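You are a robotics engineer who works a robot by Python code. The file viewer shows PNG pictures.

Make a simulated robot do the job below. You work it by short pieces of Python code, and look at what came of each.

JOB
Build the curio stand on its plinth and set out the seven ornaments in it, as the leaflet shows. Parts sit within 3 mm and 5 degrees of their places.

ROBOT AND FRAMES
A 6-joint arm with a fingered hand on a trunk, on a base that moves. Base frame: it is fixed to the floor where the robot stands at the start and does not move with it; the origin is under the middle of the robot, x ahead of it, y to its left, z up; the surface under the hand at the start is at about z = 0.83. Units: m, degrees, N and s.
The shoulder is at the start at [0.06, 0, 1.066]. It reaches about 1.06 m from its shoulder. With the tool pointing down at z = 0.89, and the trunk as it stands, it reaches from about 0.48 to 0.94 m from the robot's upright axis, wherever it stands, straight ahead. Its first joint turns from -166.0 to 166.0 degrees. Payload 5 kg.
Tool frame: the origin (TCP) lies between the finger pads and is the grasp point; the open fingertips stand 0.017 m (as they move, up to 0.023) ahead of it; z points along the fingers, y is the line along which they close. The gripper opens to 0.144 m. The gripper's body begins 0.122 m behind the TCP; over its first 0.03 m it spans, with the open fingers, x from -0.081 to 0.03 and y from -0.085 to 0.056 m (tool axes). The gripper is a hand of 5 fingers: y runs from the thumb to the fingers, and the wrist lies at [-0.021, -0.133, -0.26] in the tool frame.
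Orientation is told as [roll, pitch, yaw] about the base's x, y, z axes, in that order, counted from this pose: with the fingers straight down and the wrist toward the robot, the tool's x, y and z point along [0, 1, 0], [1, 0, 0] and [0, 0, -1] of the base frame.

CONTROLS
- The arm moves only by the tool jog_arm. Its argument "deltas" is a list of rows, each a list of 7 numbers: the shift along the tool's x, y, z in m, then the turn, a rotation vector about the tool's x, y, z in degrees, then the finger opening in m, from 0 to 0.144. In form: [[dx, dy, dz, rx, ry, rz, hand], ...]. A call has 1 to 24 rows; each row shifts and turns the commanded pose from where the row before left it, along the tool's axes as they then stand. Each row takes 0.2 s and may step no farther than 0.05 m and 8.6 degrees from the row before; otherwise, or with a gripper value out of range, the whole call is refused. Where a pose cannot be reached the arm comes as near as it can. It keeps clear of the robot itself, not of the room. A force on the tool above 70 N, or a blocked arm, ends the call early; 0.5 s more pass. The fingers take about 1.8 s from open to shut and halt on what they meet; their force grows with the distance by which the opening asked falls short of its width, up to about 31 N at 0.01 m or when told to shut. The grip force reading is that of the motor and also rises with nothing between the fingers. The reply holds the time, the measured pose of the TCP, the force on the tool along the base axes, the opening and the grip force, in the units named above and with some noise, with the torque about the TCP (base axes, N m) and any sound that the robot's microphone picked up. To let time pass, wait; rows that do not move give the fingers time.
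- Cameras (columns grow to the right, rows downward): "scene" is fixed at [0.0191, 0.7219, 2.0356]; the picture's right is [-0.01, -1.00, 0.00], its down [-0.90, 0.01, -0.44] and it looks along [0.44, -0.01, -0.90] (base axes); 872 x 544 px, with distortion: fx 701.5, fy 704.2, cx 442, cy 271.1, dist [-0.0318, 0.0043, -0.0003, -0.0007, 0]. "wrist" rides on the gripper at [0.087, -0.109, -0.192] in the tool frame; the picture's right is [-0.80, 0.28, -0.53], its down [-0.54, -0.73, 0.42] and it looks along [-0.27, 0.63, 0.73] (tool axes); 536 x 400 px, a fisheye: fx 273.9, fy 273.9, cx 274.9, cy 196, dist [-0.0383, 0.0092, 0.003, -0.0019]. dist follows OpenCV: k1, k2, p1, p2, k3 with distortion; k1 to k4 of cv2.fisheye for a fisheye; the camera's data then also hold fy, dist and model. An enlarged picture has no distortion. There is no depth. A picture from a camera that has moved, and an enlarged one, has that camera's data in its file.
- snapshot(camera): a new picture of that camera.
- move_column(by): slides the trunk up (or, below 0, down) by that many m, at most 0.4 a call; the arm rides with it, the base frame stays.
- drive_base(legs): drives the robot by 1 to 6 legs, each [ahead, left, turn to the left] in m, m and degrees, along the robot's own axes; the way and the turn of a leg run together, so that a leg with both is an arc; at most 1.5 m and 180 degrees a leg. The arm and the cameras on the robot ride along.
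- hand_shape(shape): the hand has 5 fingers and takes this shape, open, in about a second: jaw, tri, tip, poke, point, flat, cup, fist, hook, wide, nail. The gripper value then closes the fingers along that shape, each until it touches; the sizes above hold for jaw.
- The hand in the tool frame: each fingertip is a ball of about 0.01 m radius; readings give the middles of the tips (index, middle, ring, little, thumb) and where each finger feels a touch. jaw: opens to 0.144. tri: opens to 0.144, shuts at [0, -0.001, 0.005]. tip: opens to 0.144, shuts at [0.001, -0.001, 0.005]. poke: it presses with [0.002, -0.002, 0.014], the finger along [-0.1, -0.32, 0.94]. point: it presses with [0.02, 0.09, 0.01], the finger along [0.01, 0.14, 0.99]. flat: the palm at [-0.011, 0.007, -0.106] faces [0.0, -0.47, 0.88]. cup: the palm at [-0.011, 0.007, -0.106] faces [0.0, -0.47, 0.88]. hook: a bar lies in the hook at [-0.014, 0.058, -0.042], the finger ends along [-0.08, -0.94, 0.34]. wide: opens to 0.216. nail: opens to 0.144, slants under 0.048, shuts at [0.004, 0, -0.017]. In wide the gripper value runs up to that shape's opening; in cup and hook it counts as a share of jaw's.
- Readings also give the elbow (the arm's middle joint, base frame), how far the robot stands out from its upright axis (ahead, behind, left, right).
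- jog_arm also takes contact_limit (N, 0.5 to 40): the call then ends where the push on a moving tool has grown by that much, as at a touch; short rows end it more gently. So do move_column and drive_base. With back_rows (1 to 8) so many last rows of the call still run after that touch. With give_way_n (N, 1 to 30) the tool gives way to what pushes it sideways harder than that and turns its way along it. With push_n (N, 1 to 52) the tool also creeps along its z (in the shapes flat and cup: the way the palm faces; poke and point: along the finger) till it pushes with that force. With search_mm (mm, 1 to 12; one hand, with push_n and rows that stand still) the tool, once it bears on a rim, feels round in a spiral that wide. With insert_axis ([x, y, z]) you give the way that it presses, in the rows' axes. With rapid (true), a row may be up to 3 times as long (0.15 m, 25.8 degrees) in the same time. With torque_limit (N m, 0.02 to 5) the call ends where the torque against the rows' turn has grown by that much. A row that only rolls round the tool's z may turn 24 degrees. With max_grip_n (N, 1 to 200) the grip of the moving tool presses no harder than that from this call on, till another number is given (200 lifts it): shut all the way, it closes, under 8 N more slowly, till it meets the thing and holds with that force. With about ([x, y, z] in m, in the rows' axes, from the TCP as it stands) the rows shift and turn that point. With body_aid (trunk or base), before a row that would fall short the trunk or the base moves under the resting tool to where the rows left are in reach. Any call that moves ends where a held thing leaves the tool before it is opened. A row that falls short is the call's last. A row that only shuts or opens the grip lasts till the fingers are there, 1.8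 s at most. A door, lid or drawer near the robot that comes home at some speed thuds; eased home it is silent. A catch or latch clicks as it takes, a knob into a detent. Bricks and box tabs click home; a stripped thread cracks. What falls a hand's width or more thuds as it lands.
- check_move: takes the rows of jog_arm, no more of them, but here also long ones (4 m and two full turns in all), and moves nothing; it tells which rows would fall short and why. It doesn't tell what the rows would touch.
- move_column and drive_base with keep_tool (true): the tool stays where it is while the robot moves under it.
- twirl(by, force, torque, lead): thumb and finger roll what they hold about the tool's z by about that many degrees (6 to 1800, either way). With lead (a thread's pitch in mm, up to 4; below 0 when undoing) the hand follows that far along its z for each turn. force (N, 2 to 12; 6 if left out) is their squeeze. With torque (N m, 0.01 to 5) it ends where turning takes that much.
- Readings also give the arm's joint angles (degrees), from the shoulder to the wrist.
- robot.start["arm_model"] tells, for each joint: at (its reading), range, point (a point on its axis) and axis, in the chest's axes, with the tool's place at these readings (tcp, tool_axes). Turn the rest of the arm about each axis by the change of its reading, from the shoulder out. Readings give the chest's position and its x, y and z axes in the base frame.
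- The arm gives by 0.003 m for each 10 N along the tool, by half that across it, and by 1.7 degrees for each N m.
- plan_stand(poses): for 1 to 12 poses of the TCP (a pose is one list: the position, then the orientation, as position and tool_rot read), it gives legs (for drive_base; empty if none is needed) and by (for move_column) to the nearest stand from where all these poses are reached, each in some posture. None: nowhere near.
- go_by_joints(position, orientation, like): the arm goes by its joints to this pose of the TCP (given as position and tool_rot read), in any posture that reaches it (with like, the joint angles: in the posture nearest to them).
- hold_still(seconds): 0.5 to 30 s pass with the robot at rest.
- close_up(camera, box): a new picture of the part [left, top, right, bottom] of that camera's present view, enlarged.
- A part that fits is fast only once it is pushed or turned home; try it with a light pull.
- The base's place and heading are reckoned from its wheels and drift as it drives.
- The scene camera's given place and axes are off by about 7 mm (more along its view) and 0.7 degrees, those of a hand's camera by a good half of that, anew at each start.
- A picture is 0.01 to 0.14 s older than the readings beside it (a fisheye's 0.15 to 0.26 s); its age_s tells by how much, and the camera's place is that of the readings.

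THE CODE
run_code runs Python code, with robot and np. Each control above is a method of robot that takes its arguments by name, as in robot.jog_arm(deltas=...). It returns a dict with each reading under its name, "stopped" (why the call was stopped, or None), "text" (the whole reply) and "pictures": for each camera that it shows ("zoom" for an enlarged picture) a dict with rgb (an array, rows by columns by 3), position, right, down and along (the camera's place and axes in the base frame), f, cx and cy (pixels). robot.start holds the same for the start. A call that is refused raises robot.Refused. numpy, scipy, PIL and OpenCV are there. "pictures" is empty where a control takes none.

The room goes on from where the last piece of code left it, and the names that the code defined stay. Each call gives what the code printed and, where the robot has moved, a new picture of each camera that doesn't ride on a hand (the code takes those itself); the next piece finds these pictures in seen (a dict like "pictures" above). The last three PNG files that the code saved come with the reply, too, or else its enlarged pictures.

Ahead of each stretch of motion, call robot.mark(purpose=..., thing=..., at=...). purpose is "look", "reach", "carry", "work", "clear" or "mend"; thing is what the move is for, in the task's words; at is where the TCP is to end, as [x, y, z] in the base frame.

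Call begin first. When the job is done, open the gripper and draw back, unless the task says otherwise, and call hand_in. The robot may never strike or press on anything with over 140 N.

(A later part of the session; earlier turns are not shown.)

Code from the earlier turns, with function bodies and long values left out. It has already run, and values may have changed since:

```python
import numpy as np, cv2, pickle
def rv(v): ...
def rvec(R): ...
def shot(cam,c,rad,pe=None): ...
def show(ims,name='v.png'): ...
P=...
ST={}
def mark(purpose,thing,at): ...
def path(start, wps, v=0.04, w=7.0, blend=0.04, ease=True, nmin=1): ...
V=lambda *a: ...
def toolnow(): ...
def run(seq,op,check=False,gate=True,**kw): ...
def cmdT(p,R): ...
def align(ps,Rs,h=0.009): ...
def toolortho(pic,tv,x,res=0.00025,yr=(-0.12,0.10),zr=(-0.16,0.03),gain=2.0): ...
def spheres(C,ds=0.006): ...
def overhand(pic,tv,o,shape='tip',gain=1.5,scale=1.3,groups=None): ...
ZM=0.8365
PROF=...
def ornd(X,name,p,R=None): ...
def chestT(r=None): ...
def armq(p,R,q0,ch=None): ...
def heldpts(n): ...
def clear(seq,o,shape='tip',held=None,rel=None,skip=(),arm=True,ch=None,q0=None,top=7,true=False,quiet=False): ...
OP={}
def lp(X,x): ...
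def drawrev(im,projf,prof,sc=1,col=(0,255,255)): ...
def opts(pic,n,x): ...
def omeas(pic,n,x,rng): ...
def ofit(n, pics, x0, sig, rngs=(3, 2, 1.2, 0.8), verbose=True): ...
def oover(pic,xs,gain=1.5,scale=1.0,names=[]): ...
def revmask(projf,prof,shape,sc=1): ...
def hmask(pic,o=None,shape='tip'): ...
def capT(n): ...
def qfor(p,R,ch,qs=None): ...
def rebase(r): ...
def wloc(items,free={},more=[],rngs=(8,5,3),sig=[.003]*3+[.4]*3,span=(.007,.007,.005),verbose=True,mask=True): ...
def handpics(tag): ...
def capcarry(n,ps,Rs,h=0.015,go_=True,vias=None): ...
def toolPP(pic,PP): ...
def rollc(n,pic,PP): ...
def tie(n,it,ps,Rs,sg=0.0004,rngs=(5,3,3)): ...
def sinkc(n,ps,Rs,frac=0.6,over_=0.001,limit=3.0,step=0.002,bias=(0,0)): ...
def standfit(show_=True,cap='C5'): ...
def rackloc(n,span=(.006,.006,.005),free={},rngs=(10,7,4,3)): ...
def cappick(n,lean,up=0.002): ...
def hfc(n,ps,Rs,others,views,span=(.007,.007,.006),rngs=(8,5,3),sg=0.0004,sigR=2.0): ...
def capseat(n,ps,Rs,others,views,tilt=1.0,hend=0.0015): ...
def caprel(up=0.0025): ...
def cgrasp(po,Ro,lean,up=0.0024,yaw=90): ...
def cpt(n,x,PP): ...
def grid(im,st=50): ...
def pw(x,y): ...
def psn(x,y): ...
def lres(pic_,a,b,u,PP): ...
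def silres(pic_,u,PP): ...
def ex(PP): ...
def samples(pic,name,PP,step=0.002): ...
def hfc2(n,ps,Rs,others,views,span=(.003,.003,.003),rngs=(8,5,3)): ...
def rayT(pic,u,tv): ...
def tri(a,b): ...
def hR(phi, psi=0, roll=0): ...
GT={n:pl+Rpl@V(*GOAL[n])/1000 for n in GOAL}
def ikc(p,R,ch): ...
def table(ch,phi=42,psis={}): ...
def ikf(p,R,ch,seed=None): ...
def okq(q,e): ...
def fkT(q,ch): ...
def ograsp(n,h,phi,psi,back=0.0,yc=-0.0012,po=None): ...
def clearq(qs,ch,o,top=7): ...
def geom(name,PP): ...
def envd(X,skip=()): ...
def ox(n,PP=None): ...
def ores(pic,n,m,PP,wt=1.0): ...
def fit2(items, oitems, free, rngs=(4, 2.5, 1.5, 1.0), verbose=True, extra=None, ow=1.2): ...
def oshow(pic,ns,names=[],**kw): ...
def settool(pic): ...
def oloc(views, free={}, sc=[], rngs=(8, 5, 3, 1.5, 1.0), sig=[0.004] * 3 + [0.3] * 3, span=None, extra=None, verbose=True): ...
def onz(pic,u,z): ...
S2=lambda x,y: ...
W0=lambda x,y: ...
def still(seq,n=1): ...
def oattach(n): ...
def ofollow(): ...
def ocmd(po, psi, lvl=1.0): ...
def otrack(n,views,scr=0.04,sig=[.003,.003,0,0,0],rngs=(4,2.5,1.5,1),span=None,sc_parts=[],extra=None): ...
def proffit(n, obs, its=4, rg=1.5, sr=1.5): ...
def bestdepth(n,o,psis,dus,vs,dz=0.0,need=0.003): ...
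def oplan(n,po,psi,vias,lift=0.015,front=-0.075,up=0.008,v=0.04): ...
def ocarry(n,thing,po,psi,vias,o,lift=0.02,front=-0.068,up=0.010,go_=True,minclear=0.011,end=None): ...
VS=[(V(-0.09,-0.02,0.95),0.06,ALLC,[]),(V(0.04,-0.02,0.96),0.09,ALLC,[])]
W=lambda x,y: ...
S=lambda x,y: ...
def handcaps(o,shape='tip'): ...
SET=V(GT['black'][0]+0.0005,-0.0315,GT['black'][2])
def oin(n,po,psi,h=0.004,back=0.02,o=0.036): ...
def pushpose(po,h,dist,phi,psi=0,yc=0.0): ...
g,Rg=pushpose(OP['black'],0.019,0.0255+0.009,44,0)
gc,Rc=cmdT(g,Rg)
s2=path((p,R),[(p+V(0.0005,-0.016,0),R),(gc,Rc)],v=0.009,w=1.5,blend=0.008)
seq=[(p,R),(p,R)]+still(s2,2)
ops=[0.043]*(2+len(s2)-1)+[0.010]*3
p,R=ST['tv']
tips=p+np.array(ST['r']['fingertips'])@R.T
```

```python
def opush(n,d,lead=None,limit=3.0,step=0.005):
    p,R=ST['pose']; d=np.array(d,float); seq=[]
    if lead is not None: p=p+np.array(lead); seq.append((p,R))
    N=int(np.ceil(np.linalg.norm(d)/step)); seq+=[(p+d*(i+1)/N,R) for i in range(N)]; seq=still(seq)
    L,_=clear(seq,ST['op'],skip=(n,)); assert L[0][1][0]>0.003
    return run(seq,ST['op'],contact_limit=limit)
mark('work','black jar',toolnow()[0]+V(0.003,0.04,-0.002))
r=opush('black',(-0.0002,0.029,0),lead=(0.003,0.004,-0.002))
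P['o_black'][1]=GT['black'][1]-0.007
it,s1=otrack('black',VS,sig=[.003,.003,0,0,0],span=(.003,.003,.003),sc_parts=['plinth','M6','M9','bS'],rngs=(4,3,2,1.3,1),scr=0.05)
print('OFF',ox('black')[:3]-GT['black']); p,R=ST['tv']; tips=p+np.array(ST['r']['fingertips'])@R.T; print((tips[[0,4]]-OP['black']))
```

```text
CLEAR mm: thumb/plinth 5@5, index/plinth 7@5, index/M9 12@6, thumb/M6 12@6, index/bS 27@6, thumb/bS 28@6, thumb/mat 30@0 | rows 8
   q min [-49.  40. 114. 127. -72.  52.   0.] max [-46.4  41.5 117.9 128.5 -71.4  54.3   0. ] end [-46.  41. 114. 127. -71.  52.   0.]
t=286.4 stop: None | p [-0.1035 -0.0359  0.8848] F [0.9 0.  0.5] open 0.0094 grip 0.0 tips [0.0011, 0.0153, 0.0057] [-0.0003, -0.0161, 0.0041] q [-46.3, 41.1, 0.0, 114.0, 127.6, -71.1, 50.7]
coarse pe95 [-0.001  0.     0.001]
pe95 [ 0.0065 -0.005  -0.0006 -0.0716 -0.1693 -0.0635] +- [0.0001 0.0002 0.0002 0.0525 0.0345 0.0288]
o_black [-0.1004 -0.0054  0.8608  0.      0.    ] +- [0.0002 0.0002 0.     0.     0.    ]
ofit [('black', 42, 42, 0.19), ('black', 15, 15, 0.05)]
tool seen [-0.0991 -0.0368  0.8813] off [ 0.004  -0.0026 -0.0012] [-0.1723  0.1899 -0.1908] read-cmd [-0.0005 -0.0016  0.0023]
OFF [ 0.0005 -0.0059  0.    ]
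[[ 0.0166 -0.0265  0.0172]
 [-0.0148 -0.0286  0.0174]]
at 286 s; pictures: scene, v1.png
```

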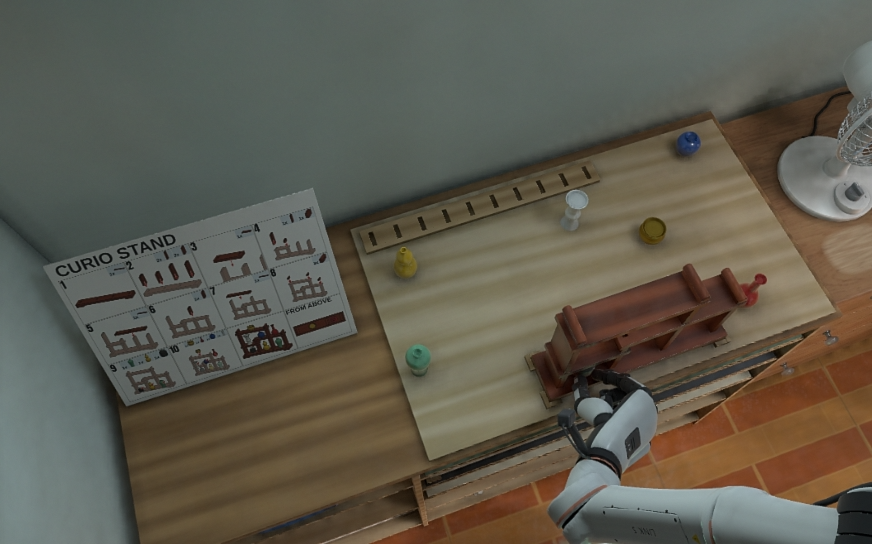

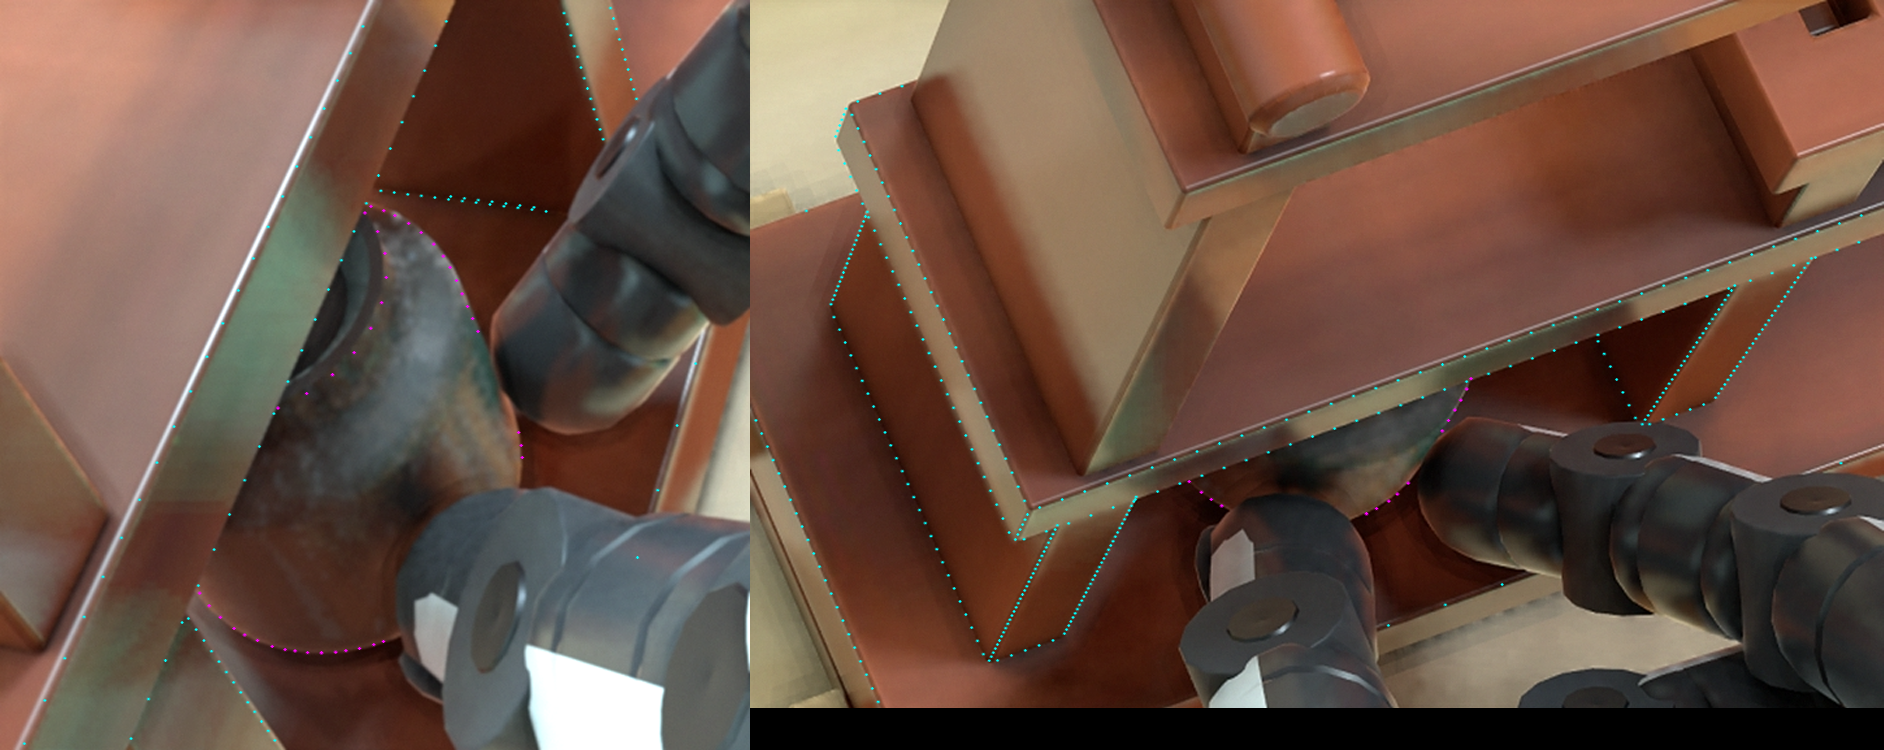

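```python
d=GT['black']-ox('black')[:3]
r=opush('black',(d[0],d[1]-0.0002,0),step=0.003)
P['o_black'][:2]=GT['black'][:2]
it,s1=otrack('black',VS,sig=[.003,.003,0,0,0],span=(.003,.003,.003),sc_parts=['plinth','M6','M9','bS'],rngs=(3,2,1.3,1),scr=0.05)
print('OFF',ox('black')[:3]-GT['black'])
```

```text
CLEAR mm: thumb/plinth 5@0, index/plinth 7@0, thumb/M6 8@1, index/M9 8@1, index/bS 22@1, thumb/bS 24@1, thumb/mat 30@0 | rows 3
   q min [-46.  42. 113. 127. -71.  51.   0.] max [-45.9  41.8 113.8 127.1 -71.3  51.3   0. ] end [-46.  42. 113. 127. -71.  51.   0.]
t=287.4 stop: None | p [-0.103  -0.0279  0.8842] F [-0.2  1.2 -0.7] open 0.0095 grip 0.0 tips [0.0011, 0.0153, 0.0057] [-0.0003, -0.0161, 0.0041] q [-45.8, 41.4, 0.0, 113.2, 127.4, -71.0, 50.0]
coarse pe96 [0.    0.001 0.   ]
pe96 [ 0.008  -0.0038 -0.0012 -0.0344 -0.1018  0.0323] +- [0.0001 0.0002 0.0002 0.0547 0.0364 0.0287]
o_black [-0.1003  0.0008  0.8608  0.      0.    ] +- [0.0003 0.0003 0.     0.     0.    ]
ofit [('black', 21, 21, 0.09), ('black', 5, 5, 0.08)]
tool seen [-0.0996 -0.0303  0.8813] off [ 0.004  -0.0017 -0.0012] [-0.2015  0.1651 -0.1238] read-cmd [0.0006 0.0006 0.0017]
OFF [0.0006 0.0004 0.    ]
at 287 s; pictures: scene, v1.png
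```

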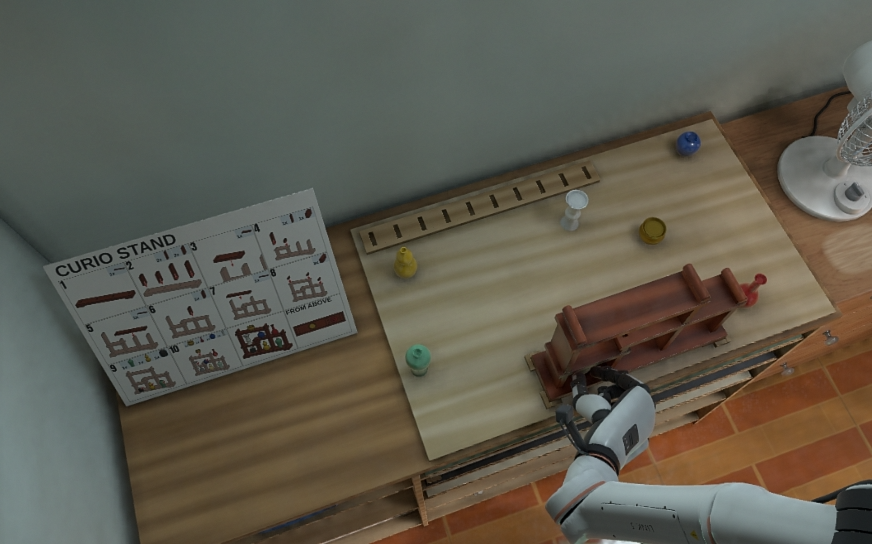

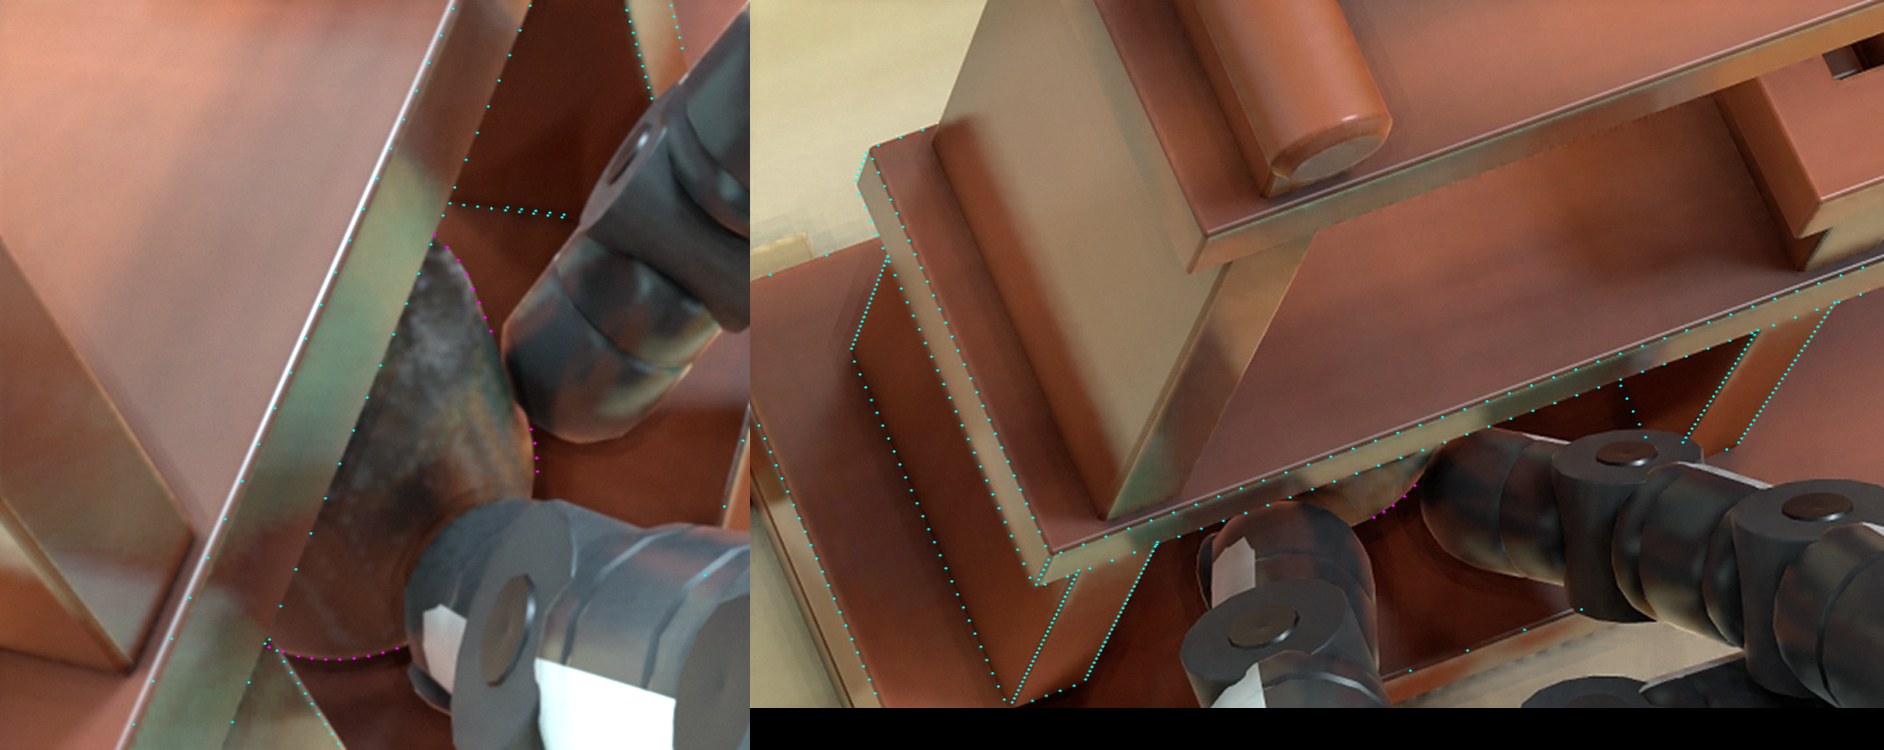

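```python
def oreach(n,thing,h,phi,psi,back,op,vias,pre=0.04,op0=None,k0=2,go_=True,minclear=0.004,v=0.04):
    g,Rg=ograsp(n,h,phi,psi,back); gc,Rc=cmdT(g,Rg); p,R=ST['pose']
    wps=[(V(*x),rv(rvec(Rc@R.T)*f)@R) for x,f in vias]+[(gc-Rc@V(0,0,pre),Rc)]
    for v in (v,0.044,0.048):
        seq=still(path(ST['pose'],wps,v=v,blend=0.035))
        if len(seq)<=24: break
    op0=ST['op'] if op0 is None else op0
    clear(seq[:k0+1],op0); L,Q=clear(seq[k0:],op); clear([(gc,Rc)],op,q0=Q[-1,:6])
    if not go_: run(seq,op,check=True); return g,Rg
    assert L[0][1][0]>minclear
    mark('reach',thing,g); run(seq,[op0]*k0+[op]*(len(seq)-k0)); return g,Rg
p=ST['pose'][0]
VG=[(p+V(0,-0.05,0.006),0),((-0.20,-0.095,0.935),0.4),((-0.30,-0.02,0.945),0.95)]
g,Rg=oreach('green','green vase',0.044,44,35,0.004,0.058,VG,k0=3,go_=False)
```

```text
CLEAR mm: thumb/plinth 7@0, index/plinth 8@0, thumb/black 10@0, index/black 10@0, thumb/M6 16@0, index/M9 16@0, index/bS 30@0 | rows 4
   q min [-55.  35. 115. 128. -72.  51.   0.] max [-46.9  41.  120.  129.4 -71.5  53.8   0. ] end [-55.  35. 120. 129. -72.  51.   0.]
CLEAR mm: thumb/green 20@8, index/green 22@8, index/bS 23@3, index/T8 31@3, index/M6 33@2 | rows 10
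   q min [-57.  33.  91. 107. -72.  24.   0.] max [-49.2  49.2 120.  128.6 -54.4  50.7   0. ] end [-49.  49.  91. 107. -54.  24.   0.]
CLEAR mm: thumb/green 8@0, index/green 11@0, middle/green 16@0, thumb/mat 32@0, index/mat 33@0, ring/green 38@0 | rows 1
   q min [-49.  56.  83. 108. -54.  22.   0.] max [-48.6  55.7  83.2 107.9 -54.   22.2   0. ] end [-49.  56.  83. 108. -54.  22.   0.]
13 every row is in reach
fingertips at the last pose, as now bent (base frame): [[0.403, 0.723, 0.911], [0.351, 0.685, 0.952], [0.331, 0.669, 0.944], [0.32, 0.655, 0.938], [0.377, 0.74, 0.911]]
at 287 s; pictures: scene
```

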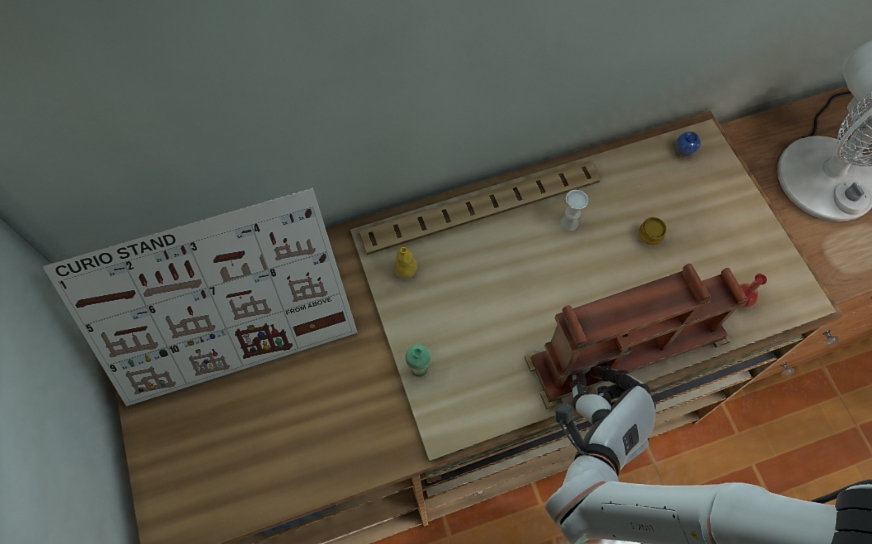

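```python
SO={n:shot('scene',OP[n]+V(0,0,PROF[n][-1][0]/2000),0.045) for n in ('green','gourd','white','blue','gold','red')}
g,Rg=oreach('green','green vase',0.044,44,35,0.004,0.058,VG,k0=3)
VGR=[(V(-0.40,0.20,ZM),0.10,['matk'],[]),(V(-0.33,0.33,0.85),0.09,['matk','rack'],['gourd']),(V(-0.402,0.0,ZM),0.06,['matk'],[])]
it=oloc([(OP['green']+V(0,0,0.042),0.056,[],['green'])]+VGR,rngs=(7,4,2.5,1.5,1),span=(.006,.006,.005))
show([oshow(a,['green','gourd'],['matk','rack'],gain=1.3,scale=0.92) for a,_ in it],'v1.png')
show([oshow(SO[n],[n],gain=1.4,scale=1.1) for n in ('green','gourd')],'v2.png')
```

```text
CLEAR mm: thumb/plinth 7@0, index/plinth 8@0, thumb/black 10@0, index/black 10@0, thumb/M6 16@0, index/M9 16@0, index/bS 30@0 | rows 4
   q min [-55.  35. 115. 128. -72.  51.   0.] max [-46.9  41.  120.  129.4 -71.5  53.8   0. ] end [-55.  35. 120. 129. -72.  51.   0.]
CLEAR mm: thumb/green 20@8, index/green 22@8, index/bS 23@3, index/T8 31@3, index/M6 33@2 | rows 10
   q min [-57.  33.  91. 107. -72.  24.   0.] max [-49.2  49.2 120.  128.6 -54.4  50.7   0. ] end [-49.  49.  91. 107. -54.  24.   0.]
CLEAR mm: thumb/green 8@0, index/green 11@0, middle/green 16@0, thumb/mat 32@0, index/mat 33@0, ring/green 38@0 | rows 1
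   q min [-49.  56.  83. 108. -54.  22.   0.] max [-48.6  55.7  83.2 107.9 -54.   22.2   0. ] end [-49.  56.  83. 108. -54.  22.   0.]
t=290.3 stop: None | p [-0.346   0.0642  0.9145] F [ 0.7  0.4 -0.4] open 0.0555 grip 0.0 tips [-0.0001, 0.0391, 0.0061] [0.0001, -0.0414, 0.0044] q [-49.1, 48.5, 0.0, 91.5, 107.2, -53.8, 24.0]
coarse pe97 [0.    0.002 0.   ]
pe97 [ 0.0054 -0.001   0.0002 -0.2012  0.1517 -0.0968] +- [0.0004 0.0003 0.0005 0.0647 0.0841 0.0186]
ofit [('green', 103, 105, 0.21), ('gourd', 92, 121, 0.49)]
tool seen [-0.3434  0.0631  0.9131] off [ 0.0039 -0.0013  0.0006] [-0.2472  0.5302 -0.1906] read-cmd [ 0.0012 -0.0002  0.0019]
at 290 s; pictures: scene, v1.png, v2.png
```

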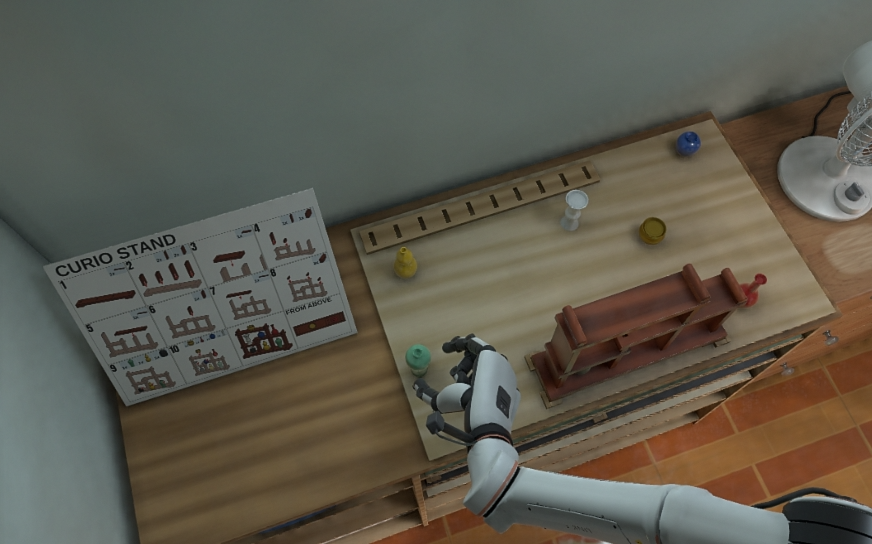

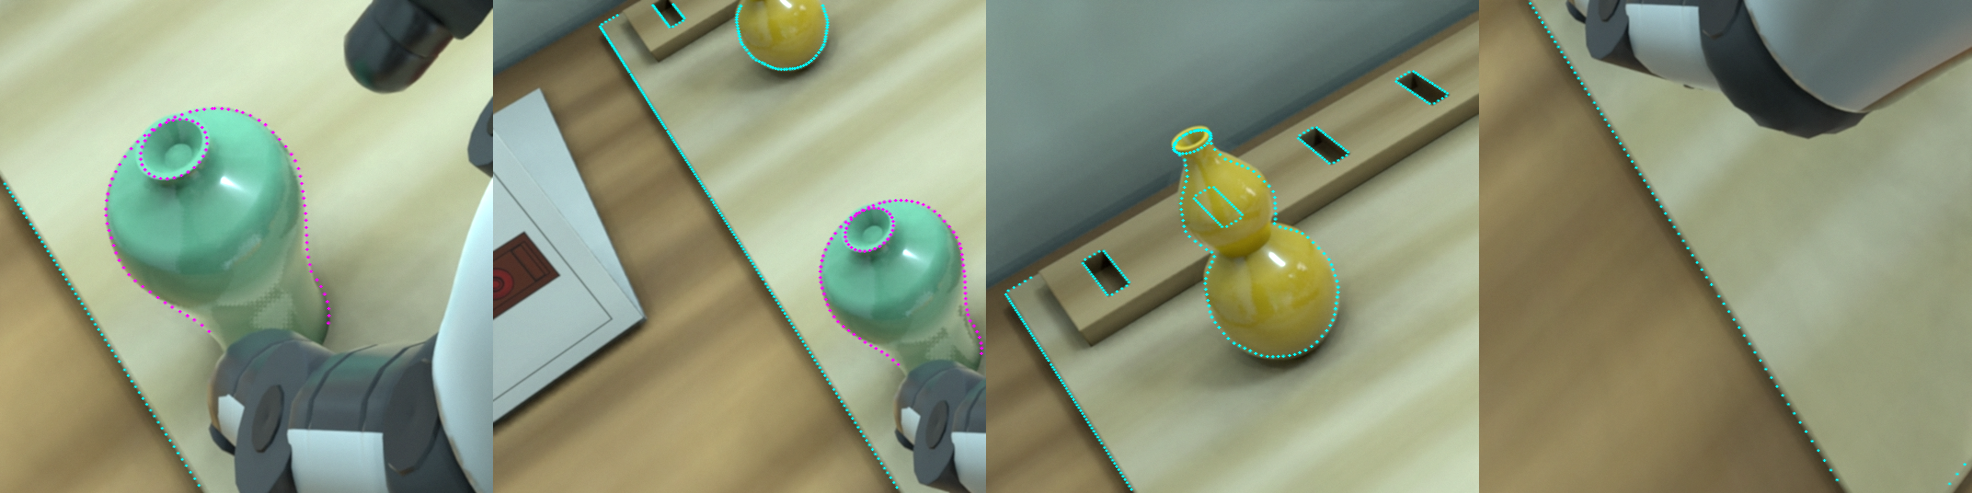

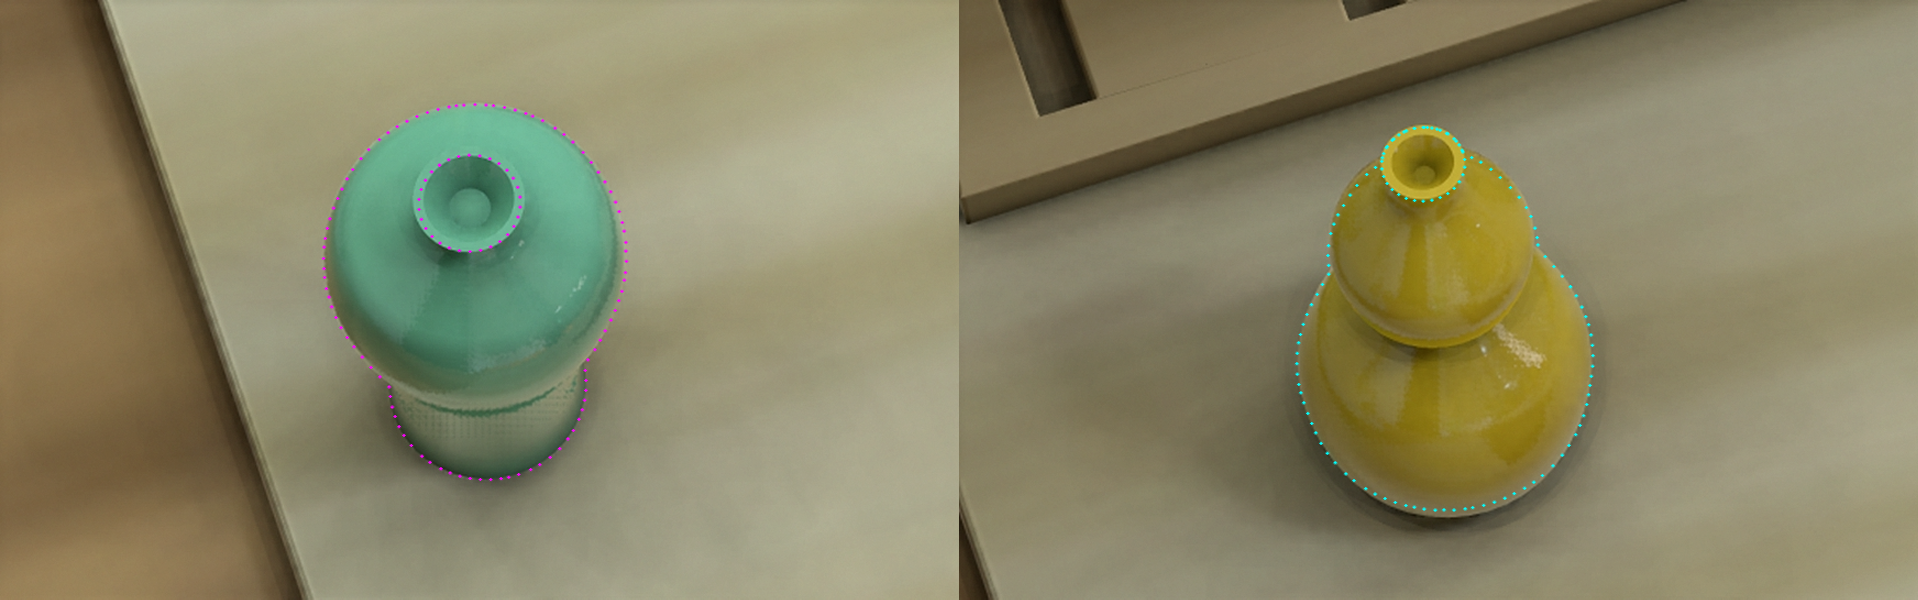

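```python
k=it[0][0]['pe']; wg=shot('wrist',OP['gourd']+V(0,0,0.042),0.055,k)
def refine(n,pics,its=2):
    for _ in range(its):
        proffit(n,[(p_,ox(n)) for p_ in pics],its=2,sr=0.8)
        fit2([],[(p_,[n]) for p_ in pics],{'o_'+n:(None,[.001,.001,0,0,0])},rngs=(1.5,1.0),verbose=False)
    print(n,ox(n))
refine('green',[SO['green'],it[0][0]]); refine('gourd',[SO['gourd'],wg])
show([oshow(it[0][0],['green'],gain=1.3,scale=1.1),oshow(wg,['gourd'],gain=1.3,scale=1.1),oshow(SO['gourd'],['gourd'],gain=1.4,scale=1.1)[:,200:750]],'v2.png')
def ostraddle(n,h,phi,psi,back,views,op=None,v=0.014):
    g,Rg=ograsp(n,h,phi,psi,back); gc,Rc=cmdT(g,Rg); op=ST['op'] if op is None else op
    seq=still(path(ST['pose'],[(gc-Rc@V(0,0,0.02),Rc),(gc,Rc)],v=v,blend=0.01)); L,_=clear(seq,op); assert L[0][1][0]>0.003
    r=run(seq,op); H=PROF[n][-1][0]/1000
    it=oloc([(OP[n]+V(0,0,H/2),max(0.045,H/2+0.014),[],[n])]+views,rngs=(4,2.5,1.5,1))
    p,R=ST['tv']; tips=p+np.array(ST['r']['fingertips'])@R.T; print('tips',(tips[[0,4]]-OP[n]),'corr',g-p)
    s1=shot('scene',OP[n]+V(0,0,H/2),0.06)
    show([oshow(it[0][0],[n],gain=1.4,scale=1.3),overhand(s1,ST['tv'],op,gain=1.6,scale=1.3,groups=['thumb','index'])],'v1.png'); return g,Rg
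g,Rg=ostraddle('green',0.044,44,35,0.004,VGR)
```

```text
green [(0.0, 14.95), (4.0, 14.77), (12.02, 14.14), (30.1, 15.92), (48.08, 19.98), (60.17, 22.0), (68.1, 20.68), (74.03, 13.71), (77.02, 5.7), (80.02, 5.7), (83.2, 7.28)] 0.15439463613588894
green [(0.0, 14.94), (4.0, 14.57), (12.01, 14.41), (30.2, 15.57), (48.12, 19.98), (60.28, 21.92), (68.12, 20.69), (74.05, 13.71), (77.04, 5.7), (80.04, 5.7), (83.17, 7.28)] 0.1434488302888559
green [-0.3658  0.0927  0.8365  0.      0.    ]
gourd [(0.0, 12.54), (4.47, 17.89), (13.44, 21.47), (22.08, 22.05), (32.4, 19.57), (41.17, 12.17), (45.01, 10.07), (50.07, 13.03), (57.35, 15.11), (65.35, 13.72), (74.27, 6.8), (81.0, 4.46), (85.86, 6.04)] 0.2744864198576654
gourd [(0.0, 12.77), (4.48, 18.18), (13.29, 21.33), (22.09, 22.01), (32.75, 19.51), (41.4, 12.52), (45.03, 10.15), (50.18, 12.92), (57.56, 14.83), (65.29, 13.91), (74.62, 7.28), (81.02, 4.53), (86.26, 6.04)] 0.20516415090931706
gourd [-0.3284  0.2838  0.8365  0.      0.    ]
CLEAR mm: thumb/green 8@5, index/green 11@4, middle/green 16@5, thumb/mat 32@5, index/mat 34@5, ring/green 38@5 | rows 7
   q min [-49.  49.  83. 107. -54.  22.   0.] max [-48.6  55.8  90.6 108.  -54.2  24.    0. ] end [-49.  56.  83. 108. -54.  22.   0.]
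t=291.9 stop: None | p [-0.3635  0.0878  0.8843] F [0.5 0.8 0.4] open 0.0555 grip 0.1 tips [-0.0001, 0.0391, 0.0061] [0.0001, -0.0414, 0.0044] q [-48.7, 55.6, 0.0, 83.0, 108.2, -54.2, 21.8]
pe98 [ 0.0046 -0.0006 -0.001  -0.0352  0.0074 -0.0372] +- [0.0003 0.0002 0.0005 0.0697 0.0815 0.0191]
ofit [('green', 102, 102, 0.18), ('gourd', 116, 123, 0.32)]
tool seen [-0.3612  0.0874  0.8828] off [ 0.0025 -0.0003 -0.0002] [ 0.0536  0.1334 -0.3059] read-cmd [0.0002 0.0001 0.0013]
tips [[ 0.0343  0.0206  0.0423]
 [-0.0312 -0.0263  0.043 ]] corr [ 0.0013 -0.0011  0.0008]
at 292 s; pictures: scene, v2.png, v1.png
```

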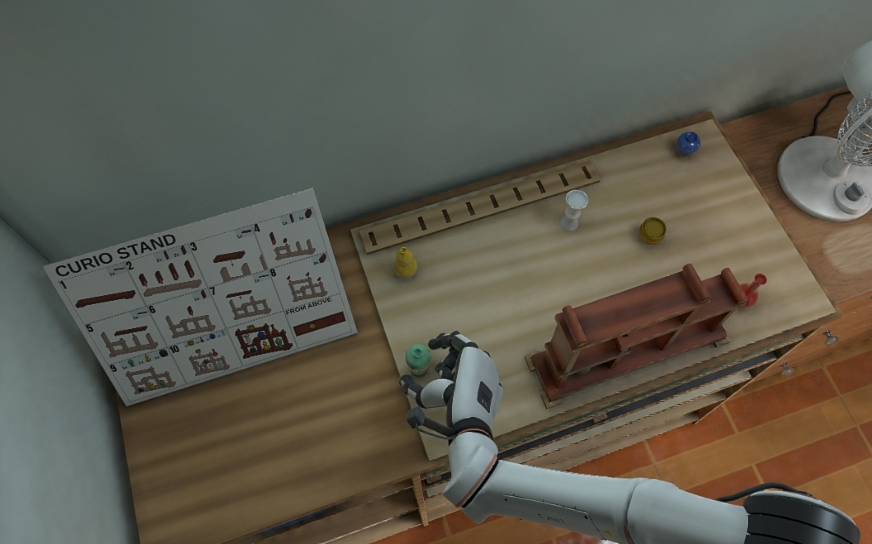

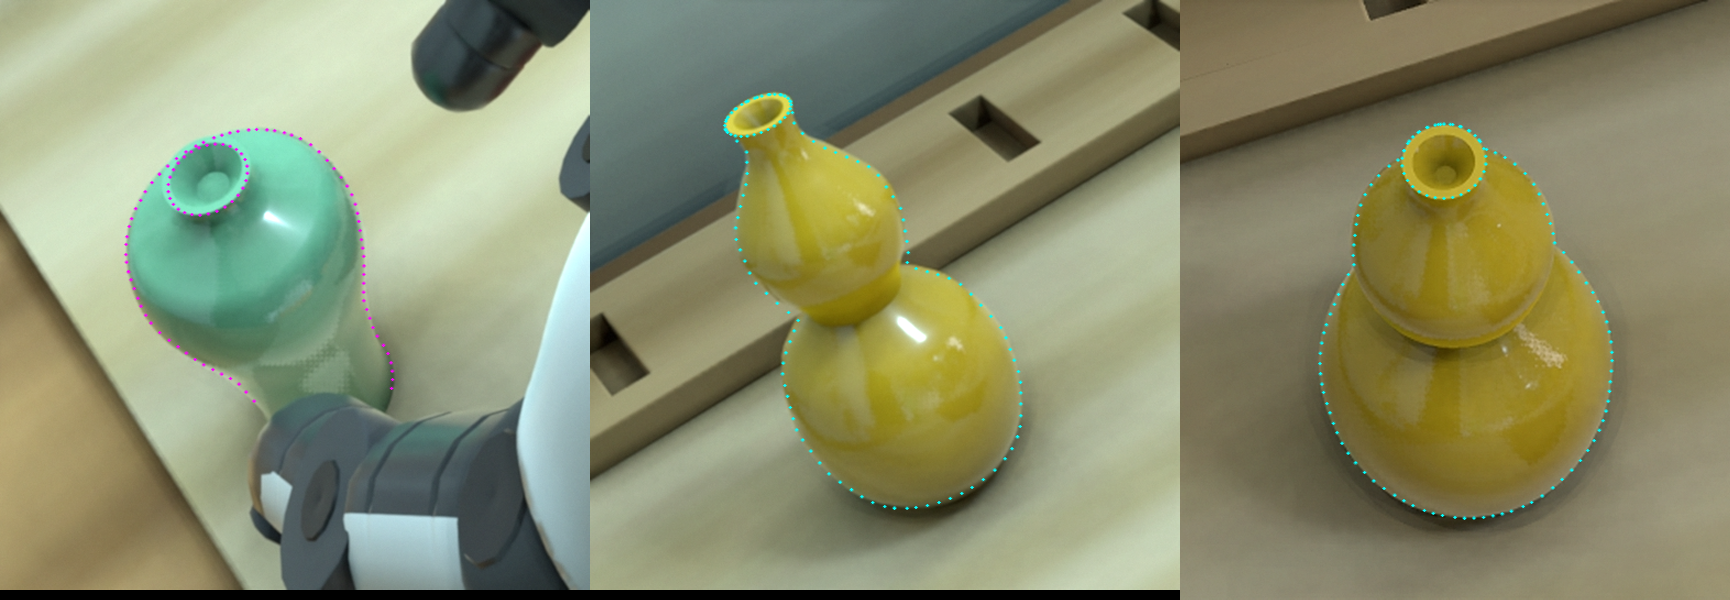

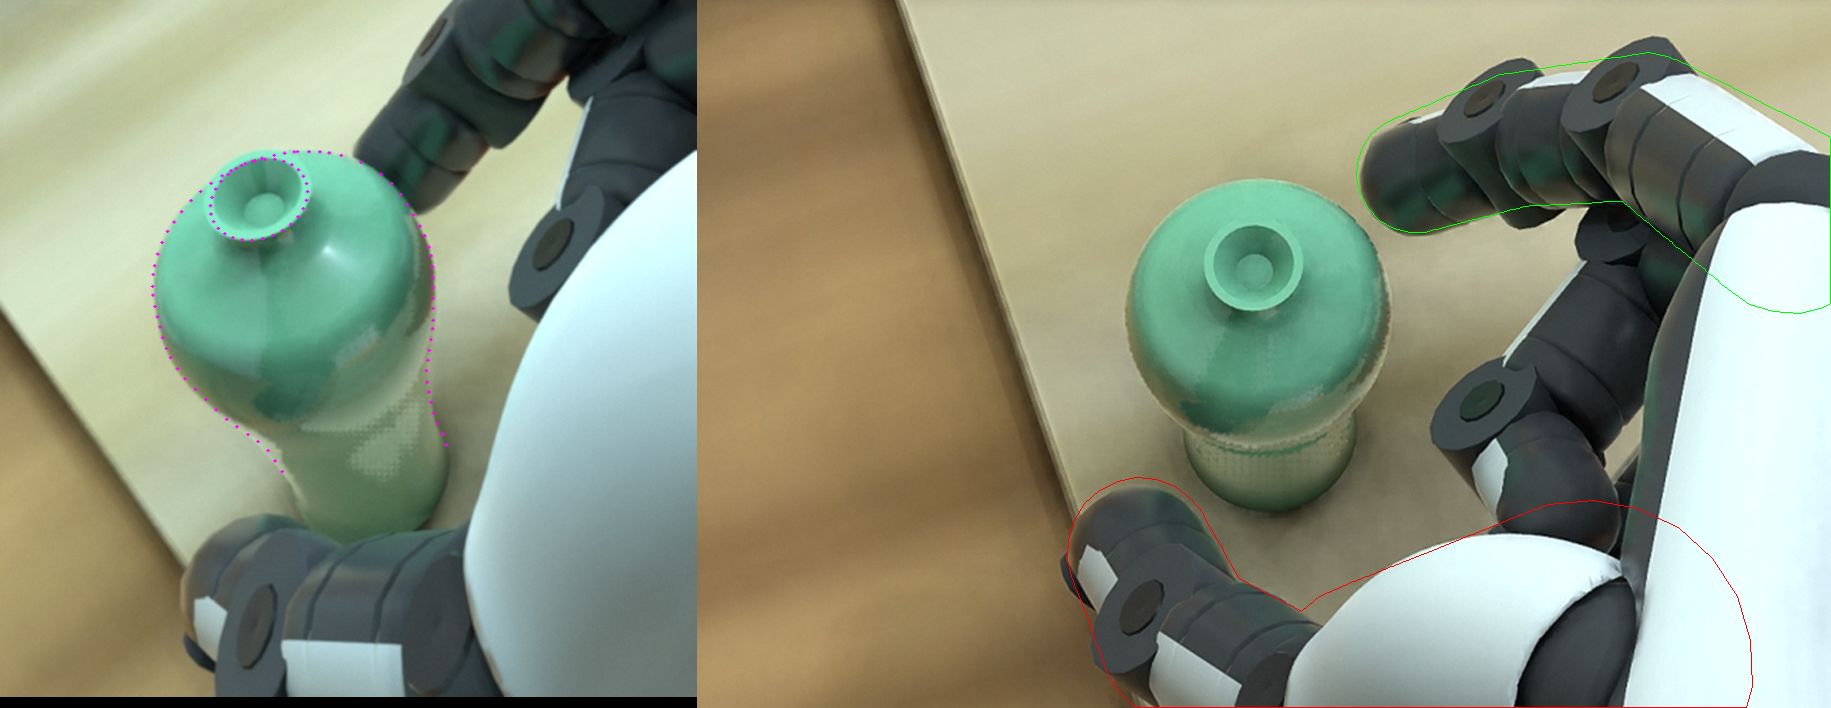

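```python
PROF['green'][-1]=(83.4,8.0)
def opinch(n,d,views,force=16,pre=None):
    p,R=ST['pose']; p2=p+np.array(d)
    r=run([(p2,R),(p2,R),(p2,R)],[ST['op']-0.004 if pre is None else pre,0.0,0.0],max_grip_n=force)
    it,s1=otrack(n,views,sig=[.002,.002,.0003,1.5,1.5]); oattach(n)
    p,R=ST['tv']; tips=p+np.array(ST['r']['fingertips'])@R.T; print('rel',ST['rel'][0],'tips',(tips[[0,4]]-OP[n])); return it,s1
it,s1=opinch('green',(0.0007,-0.0004,0.001),VGR)
bestdepth('green',0.040,(-3,0,3,6),(-0.001,0,0.001,0.002),np.arange(-0.02,-0.05,-0.0005))
```

```text
t=294.7 stop: None | p [-0.3624  0.0865  0.8866] F [-0.1  0.9 -0.6] open 0.03 grip 16.4 tips [0.0007, 0.0231, 0.0054] [0.0001, -0.0282, 0.0039] q [-48.7, 55.3, 0.0, 83.5, 108.1, -54.2, 22.0]
   > mean force: [0.18, -0.02, 0.08]
   > touch: [[0.0024, 0.0167, 0.0041], -, -, -, [0.0031, -0.0194, 0.0053]]
pe99 [ 0.005  -0.0006 -0.0026  0.064  -0.0015 -0.1076] +- [0.0004 0.0003 0.0006 0.0793 0.0832 0.0191]
o_green [-0.3658  0.0914  0.8365 -0.3288 -0.5802] +- [0.0004 0.0004 0.0003 0.3198 0.3011]
ofit [('green', 82, 85, 0.27), ('gourd', 117, 124, 0.32), ('green', 92, 95, 0.16)]
tool seen [-0.36    0.0861  0.8835] off [ 0.003  -0.0011 -0.0005] [ 0.173   0.1211 -0.2728] read-cmd [ 0.0006 -0.0008  0.0026]
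rel [-0.0286 -0.0022  0.0381] tips [[ 0.0222  0.0115  0.044 ]
 [-0.019  -0.0191  0.0441]]
-3 [(-0.001, np.float64(-0.03100000000000001), np.str_('thumb'), 'T0', np.float64(3.2)), (0, np.float64(-0.03000000000000001), np.str_('thumb'), 'T0', np.float64(3.1)), (0.001, np.float64(-0.02900000000000001), np.str_('thumb'), 'T0', np.float64(3.1)), (0.002, np.float64(-0.028000000000000008), np.str_('index'), 'T4', np.float64(3.1))]
0 [(-0.001, np.float64(-0.02900000000000001), np.str_('thumb'), 'T0', np.float64(3.2)), (0, np.float64(-0.028500000000000008), np.str_('index'), 'T4', np.float64(3.1)), (0.001, np.float64(-0.02950000000000001), np.str_('index'), 'T4', np.float64(3.2)), (0.002, np.float64(-0.03000000000000001), np.str_('index'), 'T4', np.float64(3.0))]
3 [(-0.001, np.float64(-0.02950000000000001), np.str_('index'), 'T4', np.float64(3.1)), (0, np.float64(-0.03050000000000001), np.str_('index'), 'T4', np.float64(3.0)), (0.001, np.float64(-0.031500000000000014), np.str_('index'), 'T4', np.float64(3.1)), (0.002, np.float64(-0.032500000000000015), np.str_('index'), 'T4', np.float64(3.4))]
6 [(-0.001, np.float64(-0.032000000000000015), np.str_('index'), 'T4', np.float64(3.3)), (0, np.float64(-0.033000000000000015), np.str_('index'), 'T4', np.float64(3.3)), (0.001, np.float64(-0.033500000000000016), np.str_('index'), 'T4', np.float64(3.1)), (0.002, np.float64(-0.03450000000000002), np.str_('index'), 'T4', np.float64(3.4))]
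at 295 s; pictures: scene, v1.png
```

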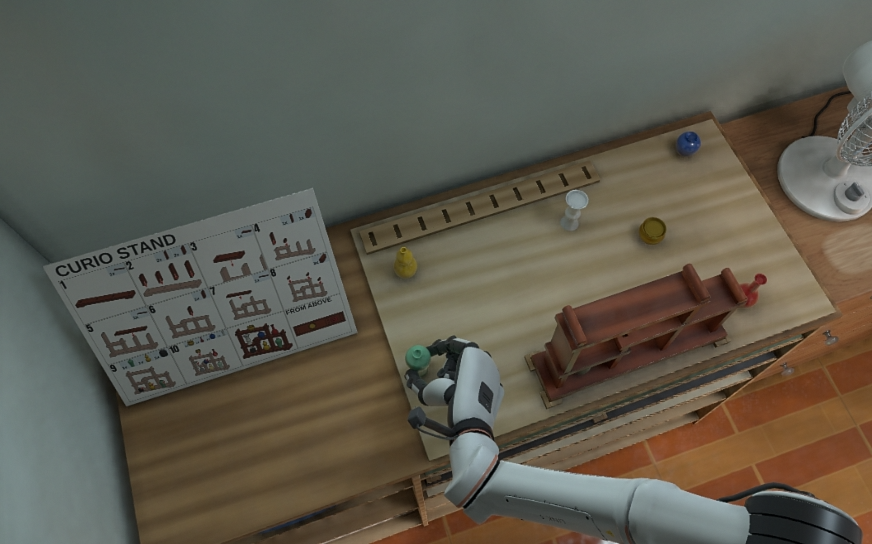

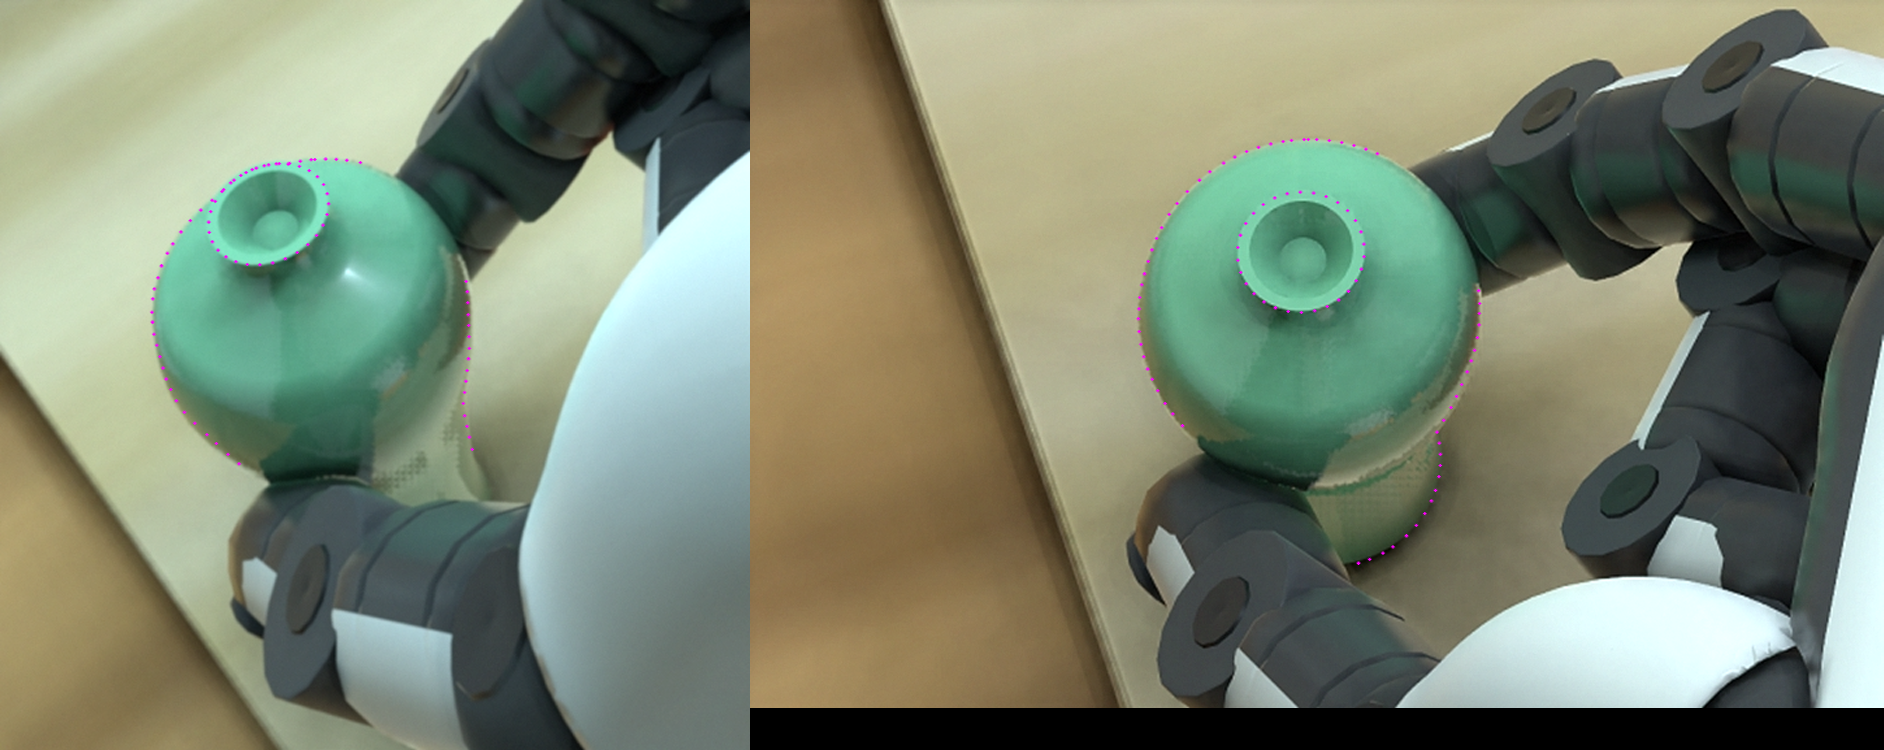

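```python
SET=V(GT['green'][0]+0.0005,-0.029,GT['green'][2]); p=ST['pose'][0]
vias=[(p+V(0.02,-0.03,0.04),0.1),((-0.24,-0.082,0.925),0.8),((-0.1,-0.082,0.925),1.0),((0.06,-0.08,0.925),1.0)]
s1,s2=ocarry('green','green vase',SET,-1,vias,0.031,front=-0.062,up=0.012,go_=False); run(s1+s2,0.0,check=True)
```

```text
CLEAR mm: held/plinth 14@15, held/T0 24@13, held/bS 24@8, held/mat 26@0, held/M6 26@8, held/S3 26@10, held/T8 27@8, held/M9 27@10 | rows 17
   q min [-59.  25.  86.  99. -79.  21.   0.] max [-25.8  51.9 141.1 138.8 -55.5  60.4   0. ] end [-26.  25. 141.  99. -63.  60.   0.]
3 17 0.04
20 every row is in reach
fingertips at the last pose, as now bent (base frame): [[0.417, 0.241, 0.917], [0.341, 0.244, 0.969], [0.318, 0.24, 0.958], [0.301, 0.236, 0.952], [0.401, 0.29, 0.918]]
at 295 s; pictures: scene
```

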